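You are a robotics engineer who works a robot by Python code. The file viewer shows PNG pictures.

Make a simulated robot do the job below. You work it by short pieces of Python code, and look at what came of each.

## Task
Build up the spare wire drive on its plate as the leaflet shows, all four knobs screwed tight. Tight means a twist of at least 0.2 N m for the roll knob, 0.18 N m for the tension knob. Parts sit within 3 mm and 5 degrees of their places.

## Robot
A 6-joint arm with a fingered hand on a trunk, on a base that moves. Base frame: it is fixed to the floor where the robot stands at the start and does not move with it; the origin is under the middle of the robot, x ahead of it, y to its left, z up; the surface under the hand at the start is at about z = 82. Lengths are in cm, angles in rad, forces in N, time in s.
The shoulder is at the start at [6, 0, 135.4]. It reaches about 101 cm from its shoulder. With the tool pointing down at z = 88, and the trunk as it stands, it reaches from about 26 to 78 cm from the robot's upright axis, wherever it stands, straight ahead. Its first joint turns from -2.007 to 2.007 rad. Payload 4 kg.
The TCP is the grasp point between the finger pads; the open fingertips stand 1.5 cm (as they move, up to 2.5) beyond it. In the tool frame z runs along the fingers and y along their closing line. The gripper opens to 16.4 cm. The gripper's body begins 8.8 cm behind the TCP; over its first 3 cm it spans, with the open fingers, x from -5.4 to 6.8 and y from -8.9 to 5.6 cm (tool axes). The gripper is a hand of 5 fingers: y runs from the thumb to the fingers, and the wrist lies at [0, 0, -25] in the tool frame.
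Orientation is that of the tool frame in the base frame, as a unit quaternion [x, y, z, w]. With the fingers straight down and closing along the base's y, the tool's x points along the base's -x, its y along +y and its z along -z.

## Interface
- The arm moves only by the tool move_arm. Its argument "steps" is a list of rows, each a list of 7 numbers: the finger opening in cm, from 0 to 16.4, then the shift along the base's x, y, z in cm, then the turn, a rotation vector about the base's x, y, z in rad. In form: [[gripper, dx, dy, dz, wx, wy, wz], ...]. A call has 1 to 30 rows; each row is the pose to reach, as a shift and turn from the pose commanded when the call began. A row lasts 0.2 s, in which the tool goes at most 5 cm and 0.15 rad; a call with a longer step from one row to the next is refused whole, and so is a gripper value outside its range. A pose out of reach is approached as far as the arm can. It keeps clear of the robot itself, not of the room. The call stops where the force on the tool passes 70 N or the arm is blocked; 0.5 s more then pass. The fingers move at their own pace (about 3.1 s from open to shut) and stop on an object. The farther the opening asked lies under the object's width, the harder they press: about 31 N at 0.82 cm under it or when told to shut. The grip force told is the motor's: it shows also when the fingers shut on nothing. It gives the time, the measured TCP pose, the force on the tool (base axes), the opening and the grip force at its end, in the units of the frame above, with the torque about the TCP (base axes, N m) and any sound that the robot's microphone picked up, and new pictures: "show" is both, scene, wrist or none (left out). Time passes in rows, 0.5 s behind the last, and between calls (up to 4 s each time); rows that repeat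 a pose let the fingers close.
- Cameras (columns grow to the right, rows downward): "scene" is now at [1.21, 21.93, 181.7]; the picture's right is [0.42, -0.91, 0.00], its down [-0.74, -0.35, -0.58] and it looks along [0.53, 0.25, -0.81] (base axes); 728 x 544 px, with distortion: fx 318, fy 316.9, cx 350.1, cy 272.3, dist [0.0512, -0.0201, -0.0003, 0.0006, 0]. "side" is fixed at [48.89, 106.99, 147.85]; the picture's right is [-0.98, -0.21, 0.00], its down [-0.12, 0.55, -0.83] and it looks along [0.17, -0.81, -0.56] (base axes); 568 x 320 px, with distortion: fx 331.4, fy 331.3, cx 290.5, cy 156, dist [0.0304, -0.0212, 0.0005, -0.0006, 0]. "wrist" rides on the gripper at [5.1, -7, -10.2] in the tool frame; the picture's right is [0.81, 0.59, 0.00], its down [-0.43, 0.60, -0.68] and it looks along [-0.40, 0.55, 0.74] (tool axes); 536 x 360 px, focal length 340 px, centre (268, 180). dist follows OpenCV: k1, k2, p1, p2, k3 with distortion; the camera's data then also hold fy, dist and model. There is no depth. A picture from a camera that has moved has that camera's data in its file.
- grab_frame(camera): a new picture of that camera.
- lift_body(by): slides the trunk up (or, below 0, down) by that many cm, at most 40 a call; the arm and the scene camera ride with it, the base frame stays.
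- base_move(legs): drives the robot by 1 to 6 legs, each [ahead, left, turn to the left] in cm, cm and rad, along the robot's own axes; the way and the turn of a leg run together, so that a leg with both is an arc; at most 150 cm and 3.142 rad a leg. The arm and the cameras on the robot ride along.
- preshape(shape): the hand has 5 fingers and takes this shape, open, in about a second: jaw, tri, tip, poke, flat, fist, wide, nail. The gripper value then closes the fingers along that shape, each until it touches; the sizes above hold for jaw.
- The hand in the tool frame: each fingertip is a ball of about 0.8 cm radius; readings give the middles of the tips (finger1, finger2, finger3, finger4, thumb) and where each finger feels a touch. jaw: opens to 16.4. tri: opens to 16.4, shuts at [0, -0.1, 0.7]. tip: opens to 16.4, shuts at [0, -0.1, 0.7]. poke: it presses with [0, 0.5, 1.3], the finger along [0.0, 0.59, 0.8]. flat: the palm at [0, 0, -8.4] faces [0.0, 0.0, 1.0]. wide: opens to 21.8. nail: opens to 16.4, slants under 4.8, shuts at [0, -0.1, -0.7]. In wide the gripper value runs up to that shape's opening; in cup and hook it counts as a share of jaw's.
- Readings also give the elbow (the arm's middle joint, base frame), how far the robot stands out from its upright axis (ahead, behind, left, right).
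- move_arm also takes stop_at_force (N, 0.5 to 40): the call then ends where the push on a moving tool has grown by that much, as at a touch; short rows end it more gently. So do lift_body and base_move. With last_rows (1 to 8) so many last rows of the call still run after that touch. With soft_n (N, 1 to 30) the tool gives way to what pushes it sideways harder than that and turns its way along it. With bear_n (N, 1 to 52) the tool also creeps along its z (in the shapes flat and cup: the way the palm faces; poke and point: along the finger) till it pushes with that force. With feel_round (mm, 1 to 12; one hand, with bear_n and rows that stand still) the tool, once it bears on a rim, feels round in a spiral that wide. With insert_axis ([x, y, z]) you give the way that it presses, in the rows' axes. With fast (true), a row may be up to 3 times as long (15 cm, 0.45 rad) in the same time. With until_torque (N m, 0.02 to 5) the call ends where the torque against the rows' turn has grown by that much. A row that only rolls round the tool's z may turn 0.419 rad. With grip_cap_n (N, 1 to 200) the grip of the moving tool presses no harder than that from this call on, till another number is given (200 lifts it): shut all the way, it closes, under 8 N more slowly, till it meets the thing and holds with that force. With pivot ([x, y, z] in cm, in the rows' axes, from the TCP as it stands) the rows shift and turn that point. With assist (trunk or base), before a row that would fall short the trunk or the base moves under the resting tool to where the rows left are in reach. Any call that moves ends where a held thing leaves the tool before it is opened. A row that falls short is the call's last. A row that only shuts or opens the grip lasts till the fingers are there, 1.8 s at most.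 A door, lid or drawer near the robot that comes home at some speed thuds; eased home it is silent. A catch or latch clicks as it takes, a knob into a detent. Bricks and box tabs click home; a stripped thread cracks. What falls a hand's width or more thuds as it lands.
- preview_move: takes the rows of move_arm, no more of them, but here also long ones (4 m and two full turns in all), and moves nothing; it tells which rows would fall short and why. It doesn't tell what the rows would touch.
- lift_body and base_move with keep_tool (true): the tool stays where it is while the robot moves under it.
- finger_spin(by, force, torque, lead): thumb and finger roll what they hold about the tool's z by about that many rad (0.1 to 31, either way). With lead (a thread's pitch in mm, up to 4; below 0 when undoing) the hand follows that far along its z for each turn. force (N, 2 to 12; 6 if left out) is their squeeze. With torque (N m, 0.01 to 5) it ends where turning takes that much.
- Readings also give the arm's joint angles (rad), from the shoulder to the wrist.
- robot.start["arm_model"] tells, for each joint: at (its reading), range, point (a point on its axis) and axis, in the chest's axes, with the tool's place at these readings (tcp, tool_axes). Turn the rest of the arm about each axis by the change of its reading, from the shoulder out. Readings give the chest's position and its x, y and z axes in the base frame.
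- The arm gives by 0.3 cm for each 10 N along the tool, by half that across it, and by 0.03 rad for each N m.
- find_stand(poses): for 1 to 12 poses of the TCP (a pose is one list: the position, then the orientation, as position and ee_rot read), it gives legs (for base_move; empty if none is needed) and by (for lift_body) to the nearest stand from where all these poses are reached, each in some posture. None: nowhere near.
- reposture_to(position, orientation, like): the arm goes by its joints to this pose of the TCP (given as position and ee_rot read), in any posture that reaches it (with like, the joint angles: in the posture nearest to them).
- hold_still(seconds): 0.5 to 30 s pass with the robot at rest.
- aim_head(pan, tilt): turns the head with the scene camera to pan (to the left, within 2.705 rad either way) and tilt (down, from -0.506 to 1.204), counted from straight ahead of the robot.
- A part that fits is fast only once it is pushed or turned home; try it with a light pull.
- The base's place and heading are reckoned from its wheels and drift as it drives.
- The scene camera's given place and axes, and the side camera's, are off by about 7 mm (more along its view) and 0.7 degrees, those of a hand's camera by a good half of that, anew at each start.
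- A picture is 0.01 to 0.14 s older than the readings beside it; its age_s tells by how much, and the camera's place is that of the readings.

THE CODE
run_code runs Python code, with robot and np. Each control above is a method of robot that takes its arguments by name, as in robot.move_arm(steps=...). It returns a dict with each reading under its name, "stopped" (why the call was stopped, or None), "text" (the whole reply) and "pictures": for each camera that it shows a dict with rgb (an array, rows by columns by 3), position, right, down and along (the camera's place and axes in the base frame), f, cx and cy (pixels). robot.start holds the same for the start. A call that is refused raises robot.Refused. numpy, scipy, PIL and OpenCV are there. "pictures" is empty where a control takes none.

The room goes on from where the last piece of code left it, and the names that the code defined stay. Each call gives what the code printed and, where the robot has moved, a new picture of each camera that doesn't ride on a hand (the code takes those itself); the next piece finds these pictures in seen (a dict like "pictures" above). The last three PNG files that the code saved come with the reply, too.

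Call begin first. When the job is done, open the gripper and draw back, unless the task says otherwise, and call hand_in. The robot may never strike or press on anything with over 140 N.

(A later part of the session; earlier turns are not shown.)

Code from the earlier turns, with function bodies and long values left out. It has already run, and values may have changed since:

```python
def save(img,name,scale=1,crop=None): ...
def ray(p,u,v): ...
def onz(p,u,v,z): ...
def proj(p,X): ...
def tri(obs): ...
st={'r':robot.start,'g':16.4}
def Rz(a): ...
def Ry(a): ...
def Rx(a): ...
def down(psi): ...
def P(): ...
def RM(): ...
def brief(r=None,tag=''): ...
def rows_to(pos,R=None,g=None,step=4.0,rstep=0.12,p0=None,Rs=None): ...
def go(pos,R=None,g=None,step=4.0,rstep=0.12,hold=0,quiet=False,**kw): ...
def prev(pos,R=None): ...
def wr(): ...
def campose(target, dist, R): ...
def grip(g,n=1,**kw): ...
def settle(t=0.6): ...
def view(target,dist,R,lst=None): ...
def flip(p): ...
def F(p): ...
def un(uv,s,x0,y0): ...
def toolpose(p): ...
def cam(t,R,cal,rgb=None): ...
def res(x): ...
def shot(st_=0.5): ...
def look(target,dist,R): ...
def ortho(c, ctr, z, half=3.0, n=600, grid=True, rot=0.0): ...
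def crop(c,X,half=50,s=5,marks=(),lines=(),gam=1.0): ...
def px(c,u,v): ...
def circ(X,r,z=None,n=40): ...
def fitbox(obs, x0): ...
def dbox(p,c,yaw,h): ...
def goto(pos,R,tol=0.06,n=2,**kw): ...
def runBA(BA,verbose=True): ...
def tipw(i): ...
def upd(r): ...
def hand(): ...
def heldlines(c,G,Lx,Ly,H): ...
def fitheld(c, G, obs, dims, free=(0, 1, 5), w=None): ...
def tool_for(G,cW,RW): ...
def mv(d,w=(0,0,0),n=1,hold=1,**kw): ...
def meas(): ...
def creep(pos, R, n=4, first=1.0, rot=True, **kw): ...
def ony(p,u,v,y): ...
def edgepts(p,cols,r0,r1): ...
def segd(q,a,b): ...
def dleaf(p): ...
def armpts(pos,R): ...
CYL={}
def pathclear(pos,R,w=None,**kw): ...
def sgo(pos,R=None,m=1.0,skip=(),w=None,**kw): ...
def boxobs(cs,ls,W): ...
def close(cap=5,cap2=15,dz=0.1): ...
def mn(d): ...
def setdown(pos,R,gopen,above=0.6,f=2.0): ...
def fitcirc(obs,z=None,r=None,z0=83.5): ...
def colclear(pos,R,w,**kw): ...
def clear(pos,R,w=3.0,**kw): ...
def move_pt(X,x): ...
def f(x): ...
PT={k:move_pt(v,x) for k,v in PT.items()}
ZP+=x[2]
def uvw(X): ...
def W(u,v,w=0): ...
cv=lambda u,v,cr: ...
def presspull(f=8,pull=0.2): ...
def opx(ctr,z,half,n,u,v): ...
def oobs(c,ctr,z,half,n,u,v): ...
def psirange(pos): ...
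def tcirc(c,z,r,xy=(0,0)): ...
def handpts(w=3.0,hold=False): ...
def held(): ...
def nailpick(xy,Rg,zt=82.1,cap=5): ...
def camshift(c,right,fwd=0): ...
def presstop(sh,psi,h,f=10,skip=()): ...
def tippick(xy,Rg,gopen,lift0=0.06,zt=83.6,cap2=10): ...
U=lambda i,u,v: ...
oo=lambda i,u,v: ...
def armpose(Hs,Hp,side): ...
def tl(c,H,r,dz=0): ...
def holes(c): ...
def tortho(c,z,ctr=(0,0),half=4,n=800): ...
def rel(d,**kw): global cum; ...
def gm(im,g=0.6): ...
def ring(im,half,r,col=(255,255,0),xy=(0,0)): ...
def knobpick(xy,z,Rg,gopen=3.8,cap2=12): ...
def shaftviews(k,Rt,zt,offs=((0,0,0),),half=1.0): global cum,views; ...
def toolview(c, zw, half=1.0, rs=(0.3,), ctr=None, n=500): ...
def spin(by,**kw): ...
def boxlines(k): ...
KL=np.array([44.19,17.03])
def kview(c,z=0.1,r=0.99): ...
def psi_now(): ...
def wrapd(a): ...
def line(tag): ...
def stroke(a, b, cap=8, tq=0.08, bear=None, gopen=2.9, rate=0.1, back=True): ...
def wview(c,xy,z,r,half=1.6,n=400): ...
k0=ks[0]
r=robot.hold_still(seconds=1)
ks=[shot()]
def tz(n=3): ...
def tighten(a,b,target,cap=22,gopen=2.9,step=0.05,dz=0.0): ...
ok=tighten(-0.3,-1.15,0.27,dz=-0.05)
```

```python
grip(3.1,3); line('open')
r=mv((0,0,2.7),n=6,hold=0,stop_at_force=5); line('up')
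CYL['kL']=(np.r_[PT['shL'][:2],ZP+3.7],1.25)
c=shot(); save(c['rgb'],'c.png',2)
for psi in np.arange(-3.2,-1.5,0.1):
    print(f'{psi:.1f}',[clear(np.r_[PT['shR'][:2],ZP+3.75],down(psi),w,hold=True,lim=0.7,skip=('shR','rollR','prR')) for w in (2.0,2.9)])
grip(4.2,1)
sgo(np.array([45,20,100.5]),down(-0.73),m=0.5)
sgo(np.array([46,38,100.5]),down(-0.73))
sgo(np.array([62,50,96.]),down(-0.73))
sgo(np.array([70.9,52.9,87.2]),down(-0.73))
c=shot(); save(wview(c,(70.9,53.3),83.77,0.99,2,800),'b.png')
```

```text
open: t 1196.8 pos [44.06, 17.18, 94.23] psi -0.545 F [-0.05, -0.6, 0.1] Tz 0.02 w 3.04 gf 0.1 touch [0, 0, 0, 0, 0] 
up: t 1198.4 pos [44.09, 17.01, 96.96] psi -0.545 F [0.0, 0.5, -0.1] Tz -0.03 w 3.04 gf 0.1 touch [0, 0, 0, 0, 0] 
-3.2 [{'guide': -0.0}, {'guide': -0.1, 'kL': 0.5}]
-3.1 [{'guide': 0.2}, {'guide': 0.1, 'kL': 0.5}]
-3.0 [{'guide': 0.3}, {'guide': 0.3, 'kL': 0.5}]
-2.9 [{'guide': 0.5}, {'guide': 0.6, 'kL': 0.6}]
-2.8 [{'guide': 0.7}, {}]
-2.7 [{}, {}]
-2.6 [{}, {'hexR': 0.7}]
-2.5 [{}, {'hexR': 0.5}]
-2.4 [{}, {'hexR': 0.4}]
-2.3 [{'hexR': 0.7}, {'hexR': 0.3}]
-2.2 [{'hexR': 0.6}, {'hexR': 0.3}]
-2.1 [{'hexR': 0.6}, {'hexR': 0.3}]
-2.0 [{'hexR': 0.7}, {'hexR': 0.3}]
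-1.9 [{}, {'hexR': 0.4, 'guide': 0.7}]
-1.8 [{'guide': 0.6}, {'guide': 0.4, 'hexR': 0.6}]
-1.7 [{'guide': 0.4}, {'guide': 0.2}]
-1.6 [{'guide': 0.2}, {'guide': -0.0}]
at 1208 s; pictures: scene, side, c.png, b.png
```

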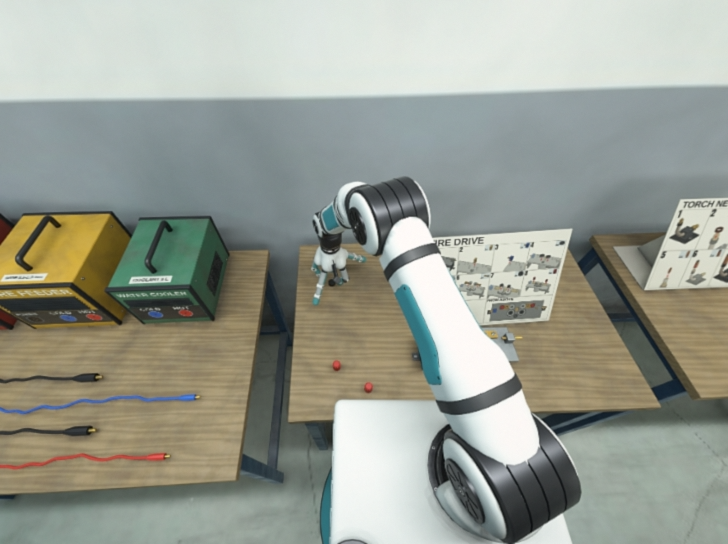

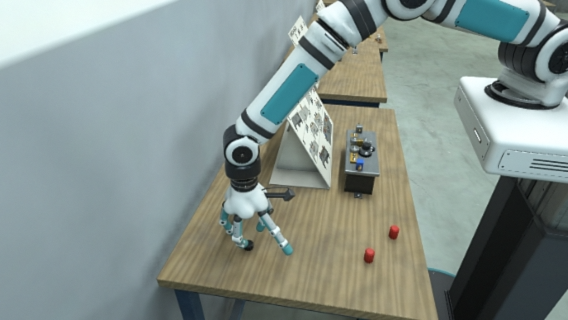

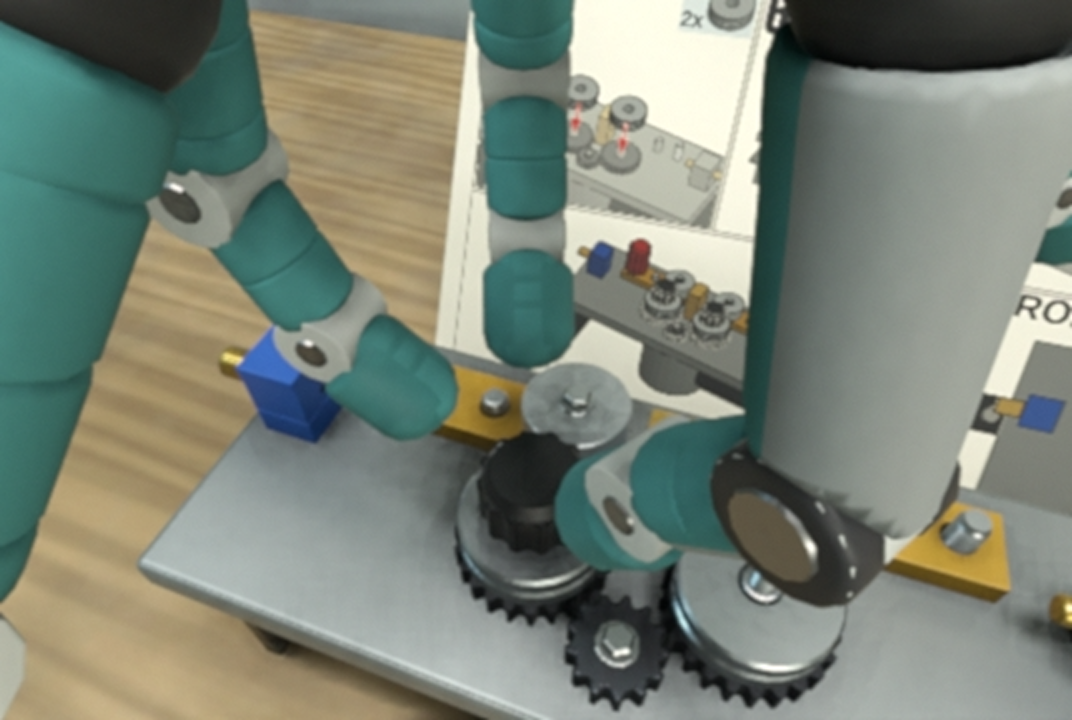

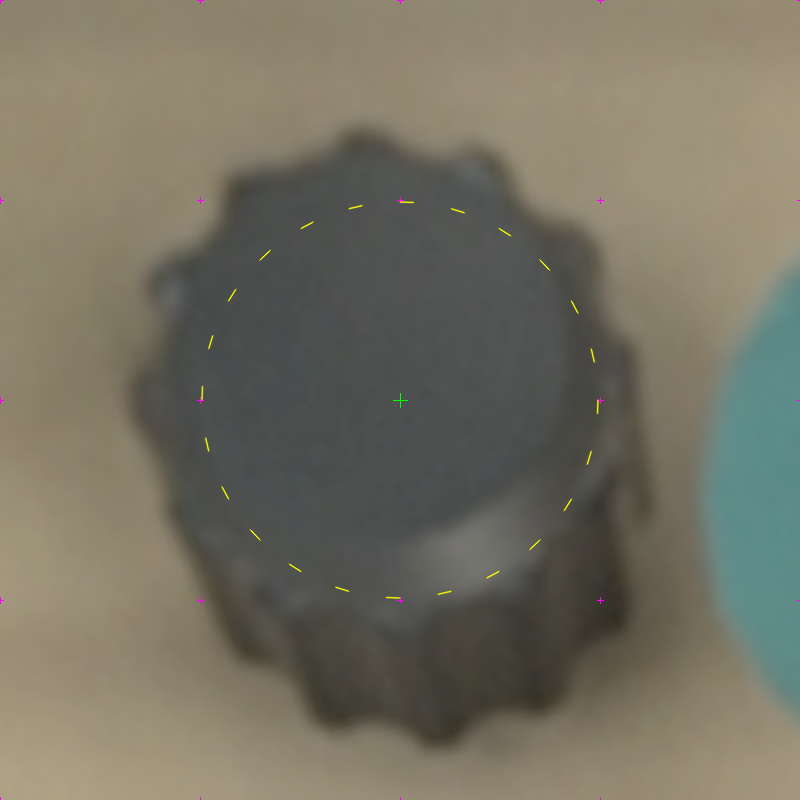

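```python
cs=knobpick((71.17,53.45),83.87,down(-0.73))
print(cs[1]['tcp'][2]-83.77)
CYL.pop('bk1')
Rt=down(-2.35)
sgo(np.array([68,52,92.]),down(-0.73),step=2); held()
sgo(np.array([50,44,100.]),down(-1.2),step=2); held()
sgo(np.array([45,28,100.8]),down(-2.0),step=2); held()
sgo(np.r_[PT['shR'][:2],100.],Rt,step=2); held()
creep(np.r_[PT['shR'][:2],98.2],Rt,n=3)
c=shot(); cs.append(c)
save(np.hstack([kview(k) for k in cs[1:]]),'a.png')
save(np.hstack([toolview(c,93.3),toolview(c,92.49,1,(0.45,)),toolview(c,92.49,2.5,(1.75,))]),'b.png'); print(c['tcp'])
```

```text
creep end err [-0.01   0.117 -0.014] rot mrad [-3.336 -2.106 -3.178] F [-0.5, 0.1, 1.4]
   tips [[11.21, -3.52, -0.92], [1.52, 2.16, 0.61], [-1.6, 2.18, 0.63], [-11.34, -3.71, -1.14], [-0.03, -2.7, 0.75]] touch None w 3.81 gf 0.1 meanF None
 t 1216.3 pos [71.09, 53.43, 83.84] ypr [-0.734 -0.004  0.001] F [-0.1, -0.2, 0.6] T [-0.03, -0.05, -0.01] w 1.98 gf 3.7 stop None
   tips [[9.64, -3.22, 0.16], [1.14, 1.42, 0.77], [-1.12, 1.51, 0.69], [-9.66, -3.15, 0.1], [0.04, -1.82, 0.7]] touch [None, [0.73, 1.17, 0.71], [-0.76, 0.9, 0.75], None, [-0.12, -1.26, 0.69]] w 1.98 gf 3.7 meanF [-0.1, 0.03, 0.19]
 t 1217.5 pos [71.09, 53.43, 83.83] ypr [-0.734 -0.004  0.001] F [-0.2, 0.7, 0.2] T [0.0, -0.01, 0.03] w 2.09 gf 10.4 stop None
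   tips [[8.93, -2.92, 0.55], [1.0, 1.5, 0.73], [-1.18, 1.5, 0.73], [-8.89, -2.89, 0.56], [-0.03, -1.84, 0.58]] touch [None, [0.66, 0.99, 0.68], [-0.72, 0.99, 0.68], None, [-0.12, -1.3, 0.64]] w 2.09 gf 10.4 meanF [0.05, 0.16, 0.02]
 t 1219.5 pos [71.17, 53.42, 85.4] ypr [-0.734 -0.004  0.001] F [0.0, 0.0, 0.4] T [0.0, 0.0, 0.02] w 2.09 gf 10.1 stop None
   tips [[8.93, -2.92, 0.55], [1.0, 1.5, 0.73], [-1.18, 1.5, 0.73], [-8.89, -2.89, 0.56], [-0.03, -1.84, 0.58]] touch [None, [0.66, 1.0, 0.66], [-0.84, 1.01, 0.74], None, [-0.13, -1.3, 0.58]] w 2.09 gf 10.1 meanF [0.01, 0.05, -0.03]
0.09374935262412976
creep end err [ 0.027 -0.077  0.168] rot mrad [ 2.399  2.464 -3.487] F [0.1, -0.4, -0.8]
[44.391 11.609 98.373]
at 1232 s; pictures: scene, side, a.png, b.png
```

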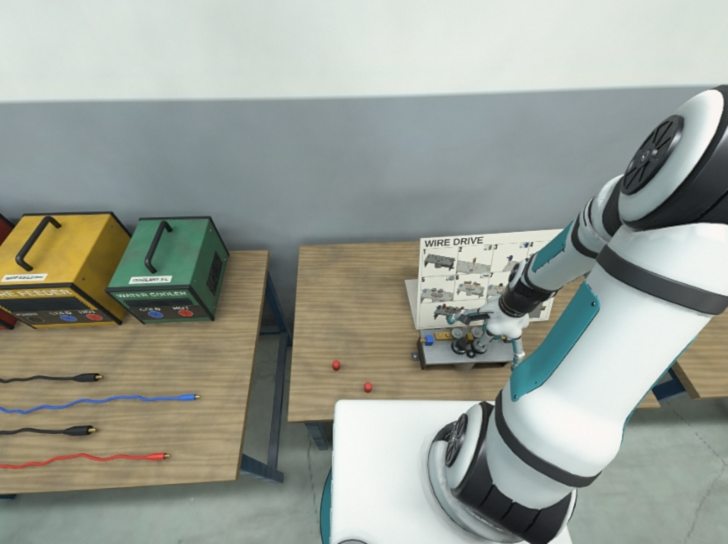

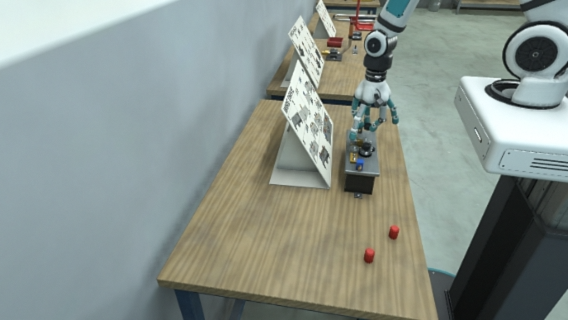

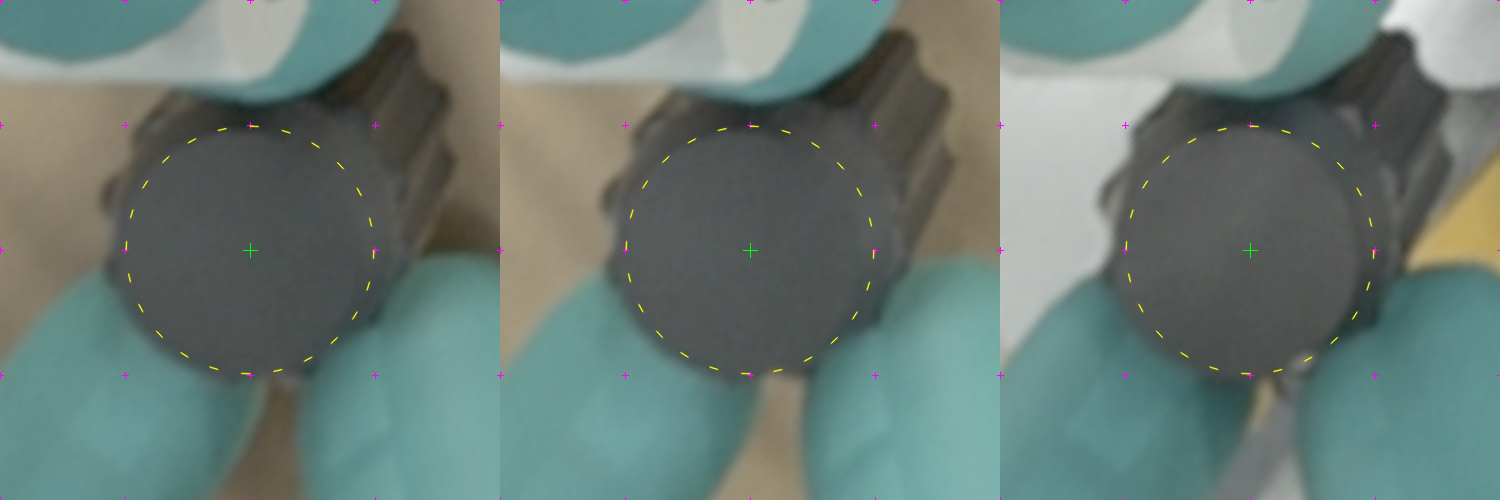

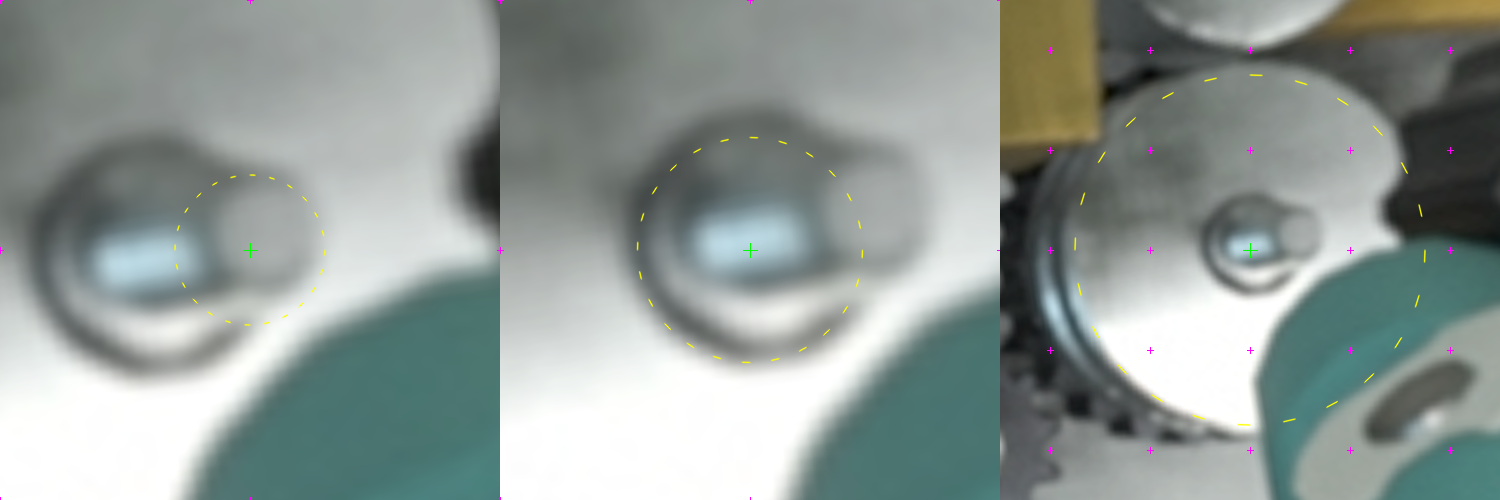

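```python
rel((0.16,0.02,0))
c=shot(); save(np.hstack([toolview(c,93.3),toolview(c,92.49,1,(0.45,)),kview(c)]),'b.png'); print(c['tcp'])
rel((0,0,-2.9),stop_at_force=3); print(P())
r=mv((0,0,-1.1),n=14,hold=0,stop_at_force=2.5); line('touch'); print(P()[2]-1.78-92.49)
c=shot()
save(np.hstack([toolview(c,92.49,2.5,(1.75,)),kview(c)]),'a.png')
```

```text
[44.621 11.732 98.26 ]
[44.63 11.67 95.46]
   >> stopped in row 10: the force on the tool changed by as much as was asked; the commanded pose now lies on the row's line, as far along as the tool got
touch: t 1236.6 pos [44.51, 11.54, 94.71] psi -2.353 F [-0.3, -0.3, -0.8] Tz -0.01 w 2.09 gf 7.8 touch [0, 1, 1, 0, 1] STOP
0.4399999999999977
at 1237 s; pictures: scene, side, b.png, a.png
```

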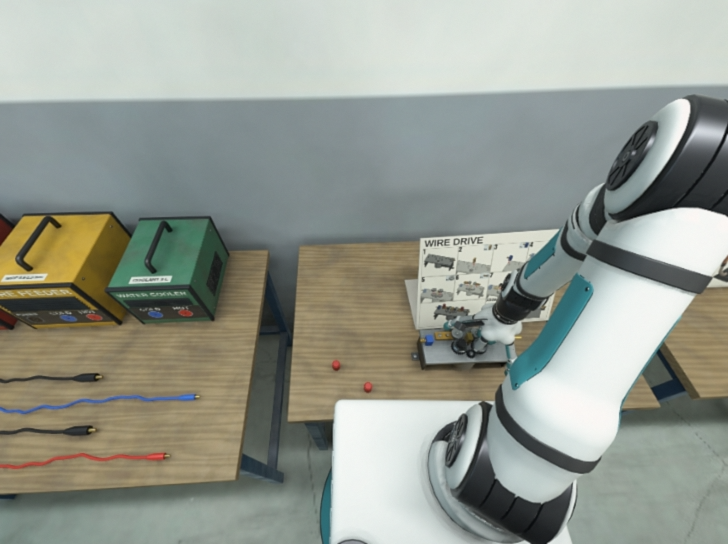

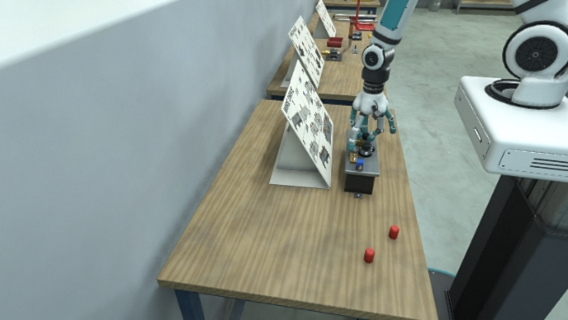

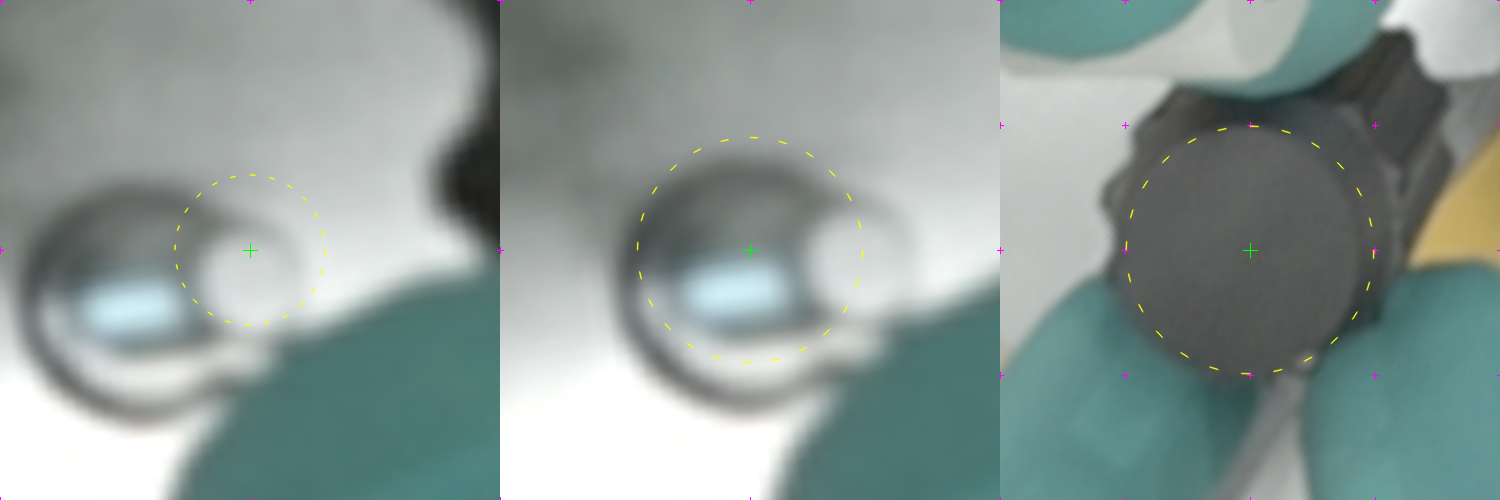

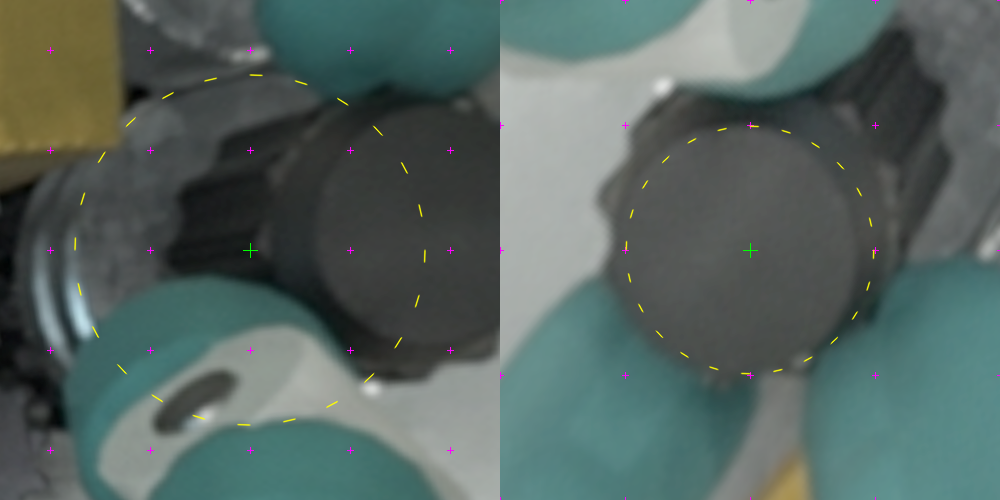

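```python
r=mv((0,0,0),n=1,hold=5,bear_n=3); line('bear')
r=mv((0,0,0),(0,0,-0.6),n=8,hold=0,bear_n=3,until_torque=0.1,pivot=[-0.1,-0.06,0]); line('turn')
mv((0,0,0.12),hold=1); line('ease')
grip(2.9,2)
KR=np.array([44.45,11.62])
mv((0,0,0),(0,0,0.6),n=4,hold=1)
c=shot(); print(c['tcp'])
save(np.hstack([toolview(c,92.49,2.5,(1.75,)),kview(c)]),'a.png'); save(c['rgb'],'b.png',2)
```

```text
bear: t 1238.5 pos [44.57, 11.79, 94.66] psi -2.353 F [-0.65, -0.64, 2.24] Tz 0.02 w 2.06 gf 12.2 touch [0, 1, 1, 0, 1] 
turn: t 1240.7 pos [44.59, 11.74, 94.63] psi -2.955 F [-0.2, -1.0, 3.5] Tz 0.05 w 2.06 gf 12.1 touch [0, 1, 1, 0, 1] 
ease: t 1241.5 pos [44.58, 11.75, 94.67] psi -2.953 F [-0.4, -0.2, 1.1] Tz 0.0 w 2.1 gf 9.4 touch [0, 1, 1, 0, 1] 
[44.56  11.797 94.609]
at 1245 s; pictures: scene, side, a.png, b.png
```

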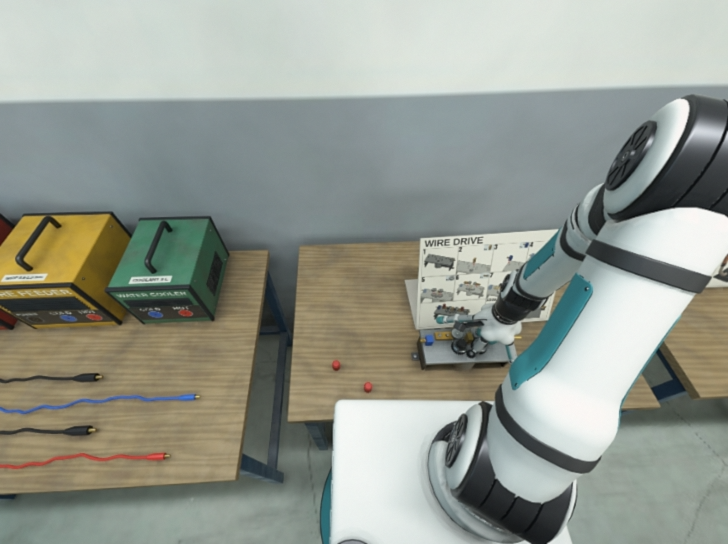

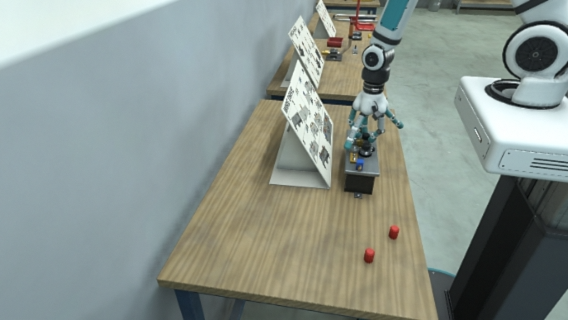

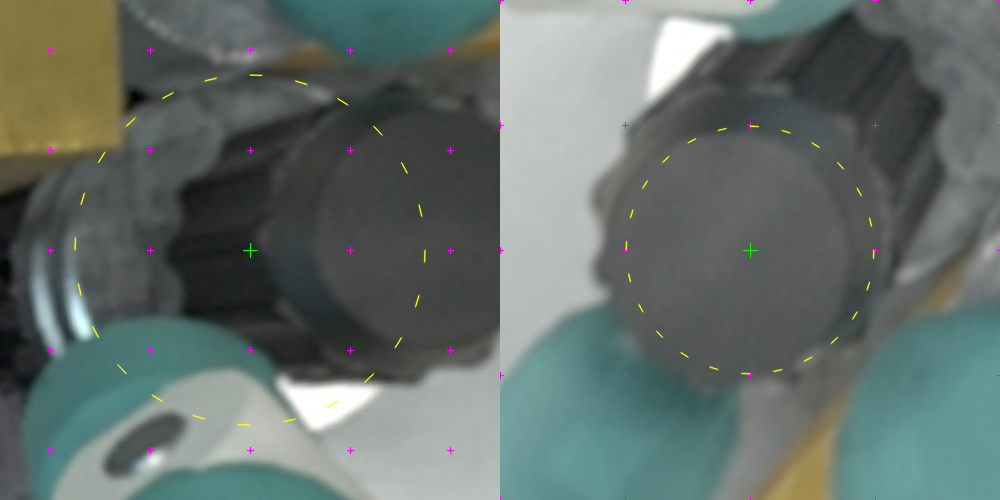

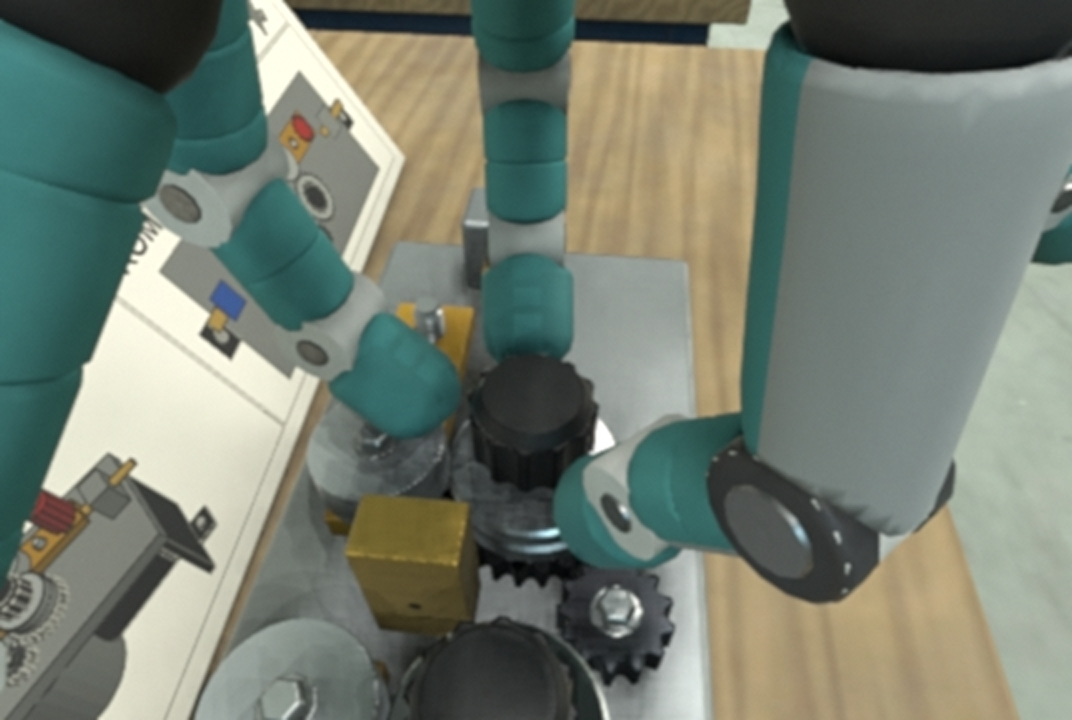

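```python
mv((-0.13,-0.08,0.05),hold=1)
for i in range(2):
    ok=stroke(-1.87,-2.9,bear=2,tq=0.09)
    assert ok
    mv((0,0,0.1),hold=0)
mv((0,0,0),(0,0,-0.5),n=3,hold=1)
c=shot(); save(np.hstack([toolview(c,92.49,2.5,(1.75,)),kview(c)]),'a.png')
def pulltest():
    grip(0,5,grip_cap_n=10); line('shut')
    r=mv((0,0,0.22),n=4,hold=4); line('pull'); f=r['mean force'][2]
    r=mv((0,0,-0.22),n=2,hold=2); line('back')
    grip(2.9,2); return f
print(pulltest())
```

```text
shut: t 1247.9 pos [44.34, 11.58, 94.63] psi -1.870 F [0.54, -0.11, 0.21] Tz 0.04 w 1.97 gf 7.5 touch [0, 1, 1, 0, 1] 
 turn: t 1250.6 pos [44.49, 11.66, 94.43] psi -2.899 F [-0.7, -1.0, 2.4] Tz 0.0 w 2.22 gf 8.4 touch [0, 1, 1, 0, 1] 
 shut: t 1255.7 pos [44.36, 11.54, 94.5] psi -1.875 F [0.56, -0.54, 0.23] Tz -0.02 w 2.15 gf 8.6 touch [0, 1, 1, 0, 1] 
 turn: t 1258.3 pos [44.42, 11.6, 94.37] psi -2.897 F [1.1, -0.9, 2.6] Tz 0.01 w 2.12 gf 8.0 touch [0, 1, 1, 0, 1] 
shut: t 1265.3 pos [44.63, 11.56, 94.47] psi -2.371 F [0.34, -0.25, 0.31] Tz 0.0 w 2.13 gf 10.2 touch [0, 1, 1, 0, 1] 
pull: t 1267.1 pos [44.64, 11.57, 94.54] psi -2.368 F [-0.07, -0.26, -4.24] Tz 0.01 w 2.14 gf 9.9 touch [0, 1, 1, 0, 1] 
back: t 1268.0 pos [44.63, 11.53, 94.48] psi -2.371 F [-0.34, 2.28, -0.29] Tz -0.01 w 2.11 gf 10.5 touch [0, 1, 1, 0, 1] 
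-4.24
at 1270 s; pictures: scene, side, a.png
```

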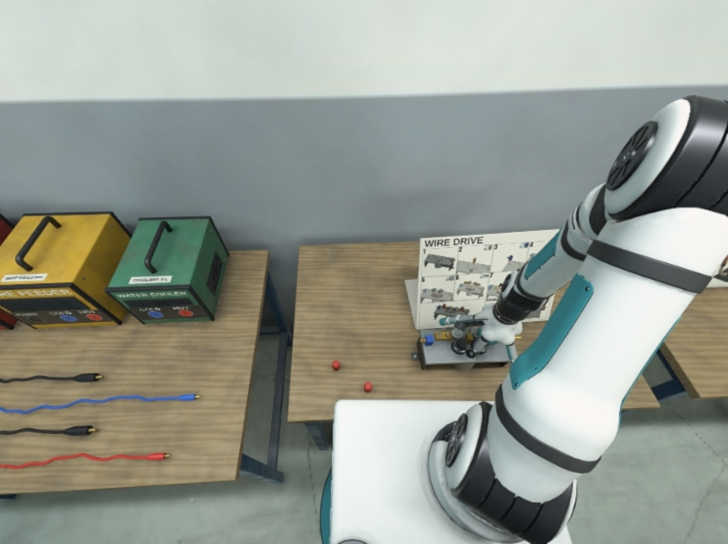

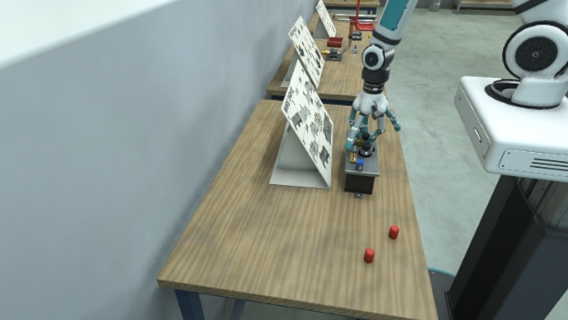

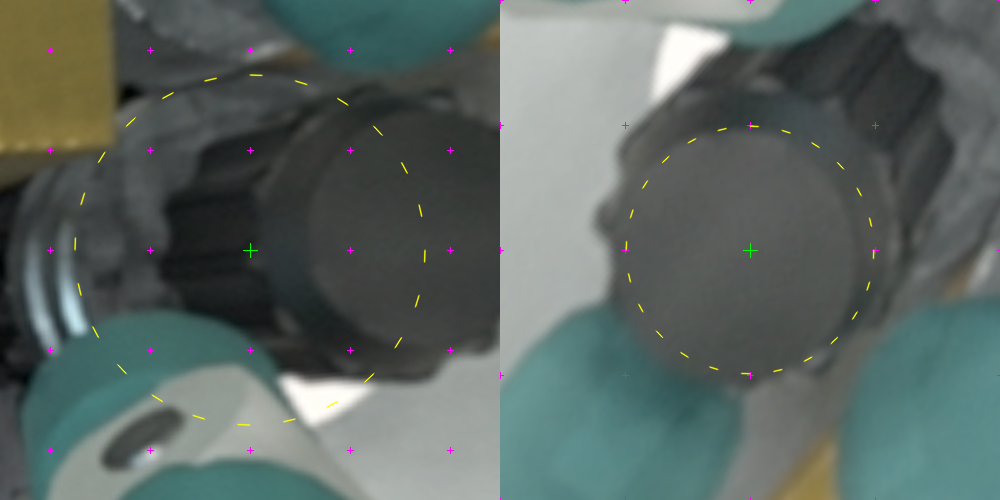

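```python
mv((-0.06,0.03,0),hold=0)
def rundown(a,b,nmax,dz=-0.011,gopen=2.9,**kw):
    global line
    l0=line; rec=[]
    def line(tag): rec.append((tag,st['r']))
    try:
        for i in range(nmax):
            ok=stroke(a,b,tq=0.09,gopen=gopen,**kw)
            r=rec[-1][1]; print(i,r['position'],r['force'],r['wrist_torque'][2],[int(t is not None) for t in (r.get('touch') or [None]*5)],end=' | ' if i%2==0 else '\n')
            if not ok: break
            if dz: mv((0,0,dz),hold=0)
    finally: line=l0
    print(); line('end'); return ok
ok=rundown(-1.87,-2.9,14)
c=shot(); save(wview(c,KR,92.49,1.75,2.6,700),'a.png')
```

```text
0 [44.27, 11.7, 94.44] [1.7, 1.0, 1.2] 0.03 [0, 1, 1, 0, 1] | 1 [44.35, 11.61, 94.47] [2.0, 0.2, 0.8] -0.02 [0, 1, 1, 0, 1]
2 [44.34, 11.68, 94.48] [0.4, -0.1, 0.2] 0.03 [0, 1, 1, 0, 1] | 3 [44.33, 11.6, 94.56] [1.8, 0.1, 0.0] 0.0 [0, 1, 1, 0, 1]
4 [44.21, 11.54, 94.44] [0.9, 0.0, 0.2] -0.04 [0, 1, 1, 0, 1] | 5 [44.44, 11.64, 94.48] [-0.8, -0.6, -0.1] 0.03 [0, 1, 1, 0, 1]
6 [44.26, 11.64, 94.44] [2.2, 1.4, -0.6] 0.04 [0, 1, 1, 0, 1] | 7 [44.32, 11.64, 94.58] [0.4, 2.4, 0.4] 0.0 [0, 1, 1, 0, 1]
8 [44.29, 11.68, 94.52] [2.6, 0.9, -0.3] 0.02 [0, 1, 1, 0, 1] | 9 [44.47, 11.62, 94.53] [-0.5, -0.1, 0.5] 0.01 [0, 1, 1, 0, 1]
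10 [44.44, 11.61, 94.34] [-1.3, 0.0, 1.4] 0.03 [0, 1, 1, 0, 1] | 11 [44.47, 11.59, 94.3] [0.1, -0.1, 0.6] 0.06 [0, 1, 1, 0, 1]
12 [44.44, 11.57, 94.29] [-1.2, -1.2, -0.2] 0.03 [0, 1, 1, 0, 1] | 13 [44.23, 11.58, 94.31] [1.5, -0.6, 0.4] 0.03 [0, 1, 1, 0, 1]

end: t 1384.3 pos [44.2, 11.61, 94.32] psi -1.867 F [-0.2, -0.9, 0.0] Tz 0.0 w 2.97 gf 0.1 touch [0, 0, 0, 0, 0]
at 1385 s; pictures: scene, side, a.png
```

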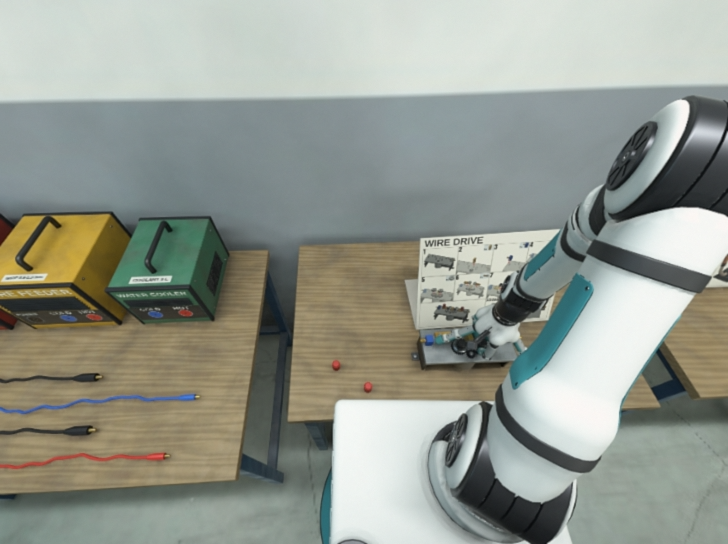

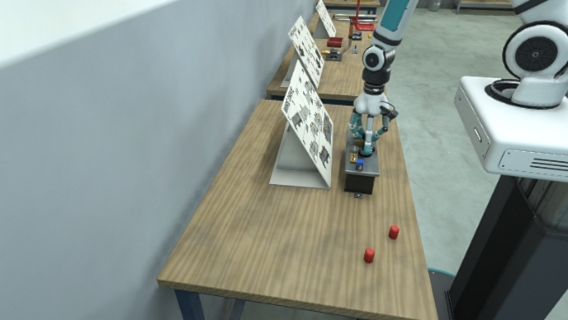

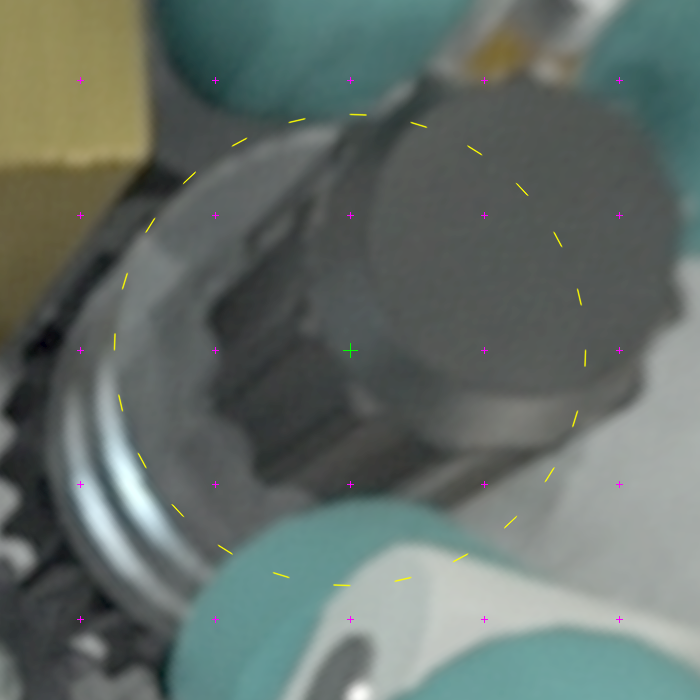

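```python
mv((0.04,0.02,0),hold=0)
ok=rundown(-1.87,-2.9,14,dz=-0.008)
print('Tz',tz(4)); hand()
c=shot(); save(wview(c,KR,92.49,1.75,2.6,700),'a.png')
```

```text
0 [44.4, 11.63, 94.48] [-0.7, -0.3, 0.0] 0.04 [0, 1, 1, 0, 1] | 1 [44.37, 11.5, 94.39] [2.2, 1.7, 1.7] 0.02 [0, 1, 1, 0, 1]
2 [44.41, 11.5, 94.34] [0.6, -0.3, -0.8] 0.01 [0, 1, 1, 0, 1] | 3 [44.42, 11.66, 94.34] [1.8, 1.5, 0.0] 0.02 [0, 1, 1, 0, 1]
4 [44.42, 11.71, 94.35] [0.0, 2.0, -0.5] 0.01 [0, 1, 1, 0, 1] | 5 [44.37, 11.53, 94.33] [2.3, -0.9, 1.2] 0.0 [0, 1, 1, 0, 1]
6 [44.32, 11.73, 94.36] [0.0, -0.5, 0.6] 0.04 [0, 1, 1, 0, 1] | 7 [44.41, 11.66, 94.48] [2.0, 0.3, 0.1] 0.04 [0, 1, 1, 0, 1]
   >> stopped in row 11: the torque grew by the amount asked; the commanded pose is now the measured one
8 [44.44, 11.66, 94.4] [0.4, -0.7, -0.1] 0.08 [0, 1, 1, 0, 1] | 
end: t 1452.6 pos [44.44, 11.66, 94.4] psi -2.775 F [0.4, -0.7, -0.1] Tz 0.08 w 2.02 gf 7.7 touch [0, 1, 1, 0, 1] STOP
Tz 0.05500000000000001
   tips [[8.92, -2.88, 0.54], [1.0, 1.65, 0.56], [-1.14, 1.46, 0.66], [-8.96, -2.93, 0.5], [-0.02, -1.79, 0.76]] touch [None, [0.69, 1.0, 0.7], [-0.75, 1.06, 0.77], None, [-0.01, -1.31, 0.72]] w 2.04 gf 8.1 meanF [0.19, -1.49, -0.09]
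at 1455 s; pictures: scene, side, a.png
```

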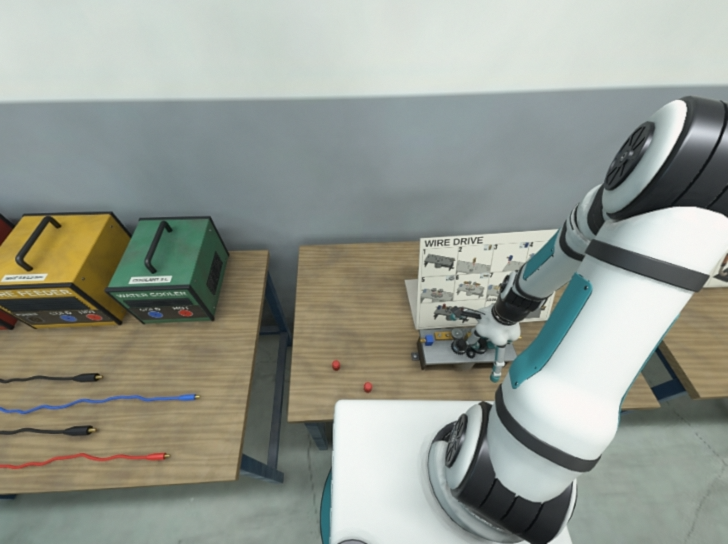

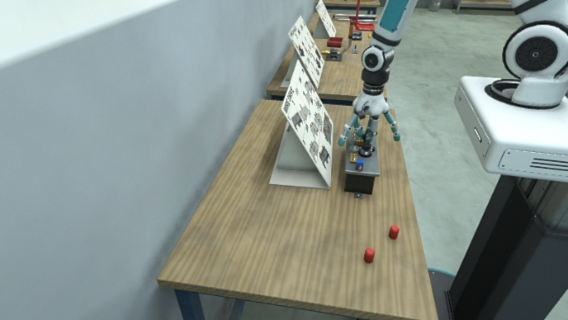

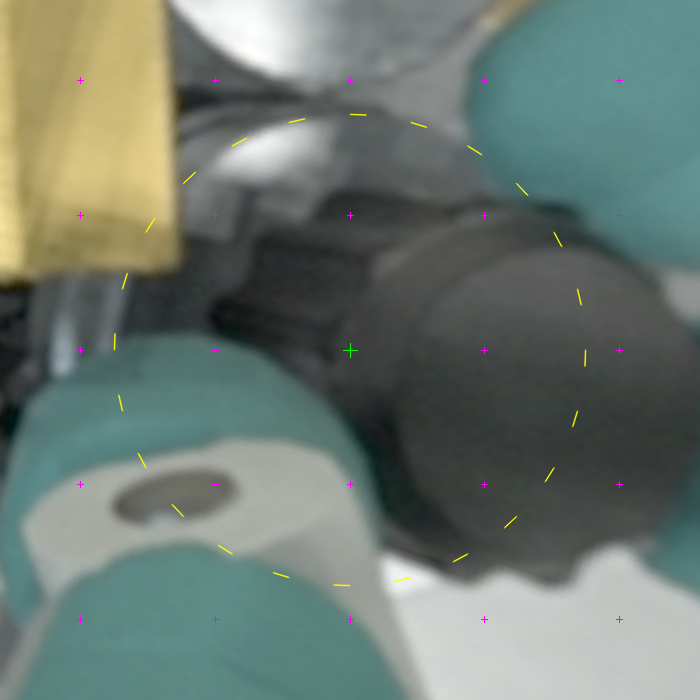

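```python
ok=tighten(-1.95,-2.8,0.26,dz=-0.1); print(ok)
```

```text
shut: t 1463.6 pos [44.32, 11.56, 94.19] psi -1.948 F [-1.97, -0.02, -0.17] Tz 0.04 w 2.08 gf 21.9 touch [0, 1, 1, 0, 1] 
zero -0.015000000000000001 after grip 0.04
  turned 0.05 T 0.125 gf 22.4 w 2.08 F [-3.12, -0.89, 0.15] touch [0, 1, 1, 0, 1]
  turned 0.10 T 0.118 gf 21.5 w 2.08 F [-3.34, -0.47, -0.47] touch [0, 1, 1, 0, 1]
  turned 0.15 T 0.085 gf 21.7 w 2.07 F [-2.12, 1.99, 0.15] touch [0, 1, 1, 0, 1]
  turned 0.20 T 0.145 gf 21.6 w 2.07 F [-0.71, 3.03, 0.02] touch [0, 1, 1, 0, 1]
  turned 0.25 T 0.198 gf 21.7 w 2.08 F [-0.38, 3.91, 0.2] touch [0, 1, 1, 0, 1]
  turned 0.30 T 0.252 gf 21.9 w 2.1 F [1.53, 4.25, 0.25] touch [0, 1, 1, 0, 1]
  turned 0.35 T 0.232 gf 22.1 w 2.06 F [2.09, 1.4, 0.25] touch [0, 1, 1, 0, 1]
  turned 0.40 T 0.202 gf 22.2 w 2.07 F [-0.27, -1.74, -0.2] touch [0, 1, 1, 0, 1]
  turned 0.45 T 0.212 gf 21.6 w 2.11 F [-0.3, -1.9, 0.04] touch [0, 1, 1, 0, 1]
  turned 0.50 T 0.138 gf 22.3 w 2.05 F [-3.42, -4.22, -0.06] touch [0, 1, 1, 0, 1]
  turned 0.55 T 0.055 gf 22.2 w 2.14 F [-4.45, -4.37, 0.82] touch [0, 1, 1, 0, 1]
  turned 0.60 T 0.045 gf 22.1 w 2.1 F [-4.88, -5.01, 0.09] touch [0, 1, 1, 0, 1]
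  turned 0.65 T 0.112 gf 22.3 w 2.07 F [-6.46, -2.74, 2.32] touch [0, 1, 1, 0, 1]
  turned 0.70 T 0.225 gf 21.6 w 2.11 F [-5.57, -2.3, 2.05] touch [0, 1, 1, 0, 1]
  turned 0.75 T 0.082 gf 21.2 w 2.1 F [-0.36, 2.13, -0.4] touch [0, 1, 1, 0, 1]
  turned 0.80 T -0.002 gf 22.0 w 2.05 F [-5.92, -3.85, 2.41] touch [0, 1, 1, 0, 1]
  turned 0.85 T -0.098 gf 21.8 w 2.11 F [-6.1, -5.46, 1.92] touch [0, 1, 1, 0, 1]
False
at 1492 s; pictures: scene, side
```

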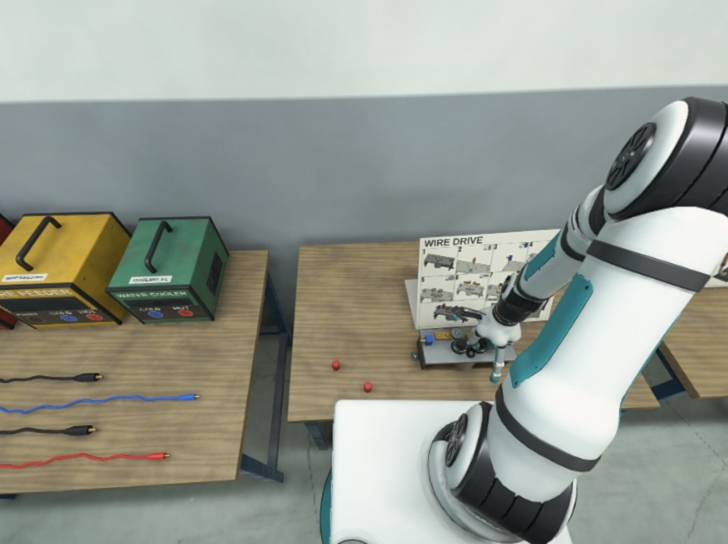

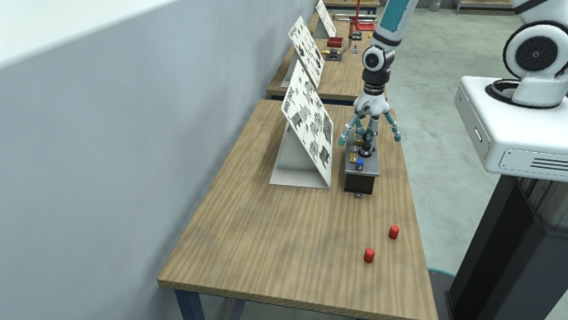

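```python
c0=shot()
grip(2.9,3); line('open')
c1=shot()
mv((0,0,0),(0,0,wrapd(-2.1-psi_now())),n=4,hold=1)
c2=shot(); print(c2['tcp'])
save(np.hstack([wview(k,KR,94.19,0.99,1.8,500) for k in (c0,c1,c2)]),'a.png'); save(np.hstack([toolview(c2,92.49,2.5,(1.75,)),kview(c2)]),'b.png')
```

```text
open: t 1494.9 pos [44.27, 11.46, 94.12] psi -2.796 F [-2.73, -1.46, 1.13] Tz 0.03 w 2.91 gf 0.0 touch [0, 0, 1, 0, 0] 
[44.328 11.583 94.201]
at 1497 s; pictures: scene, side, a.png, b.png
```

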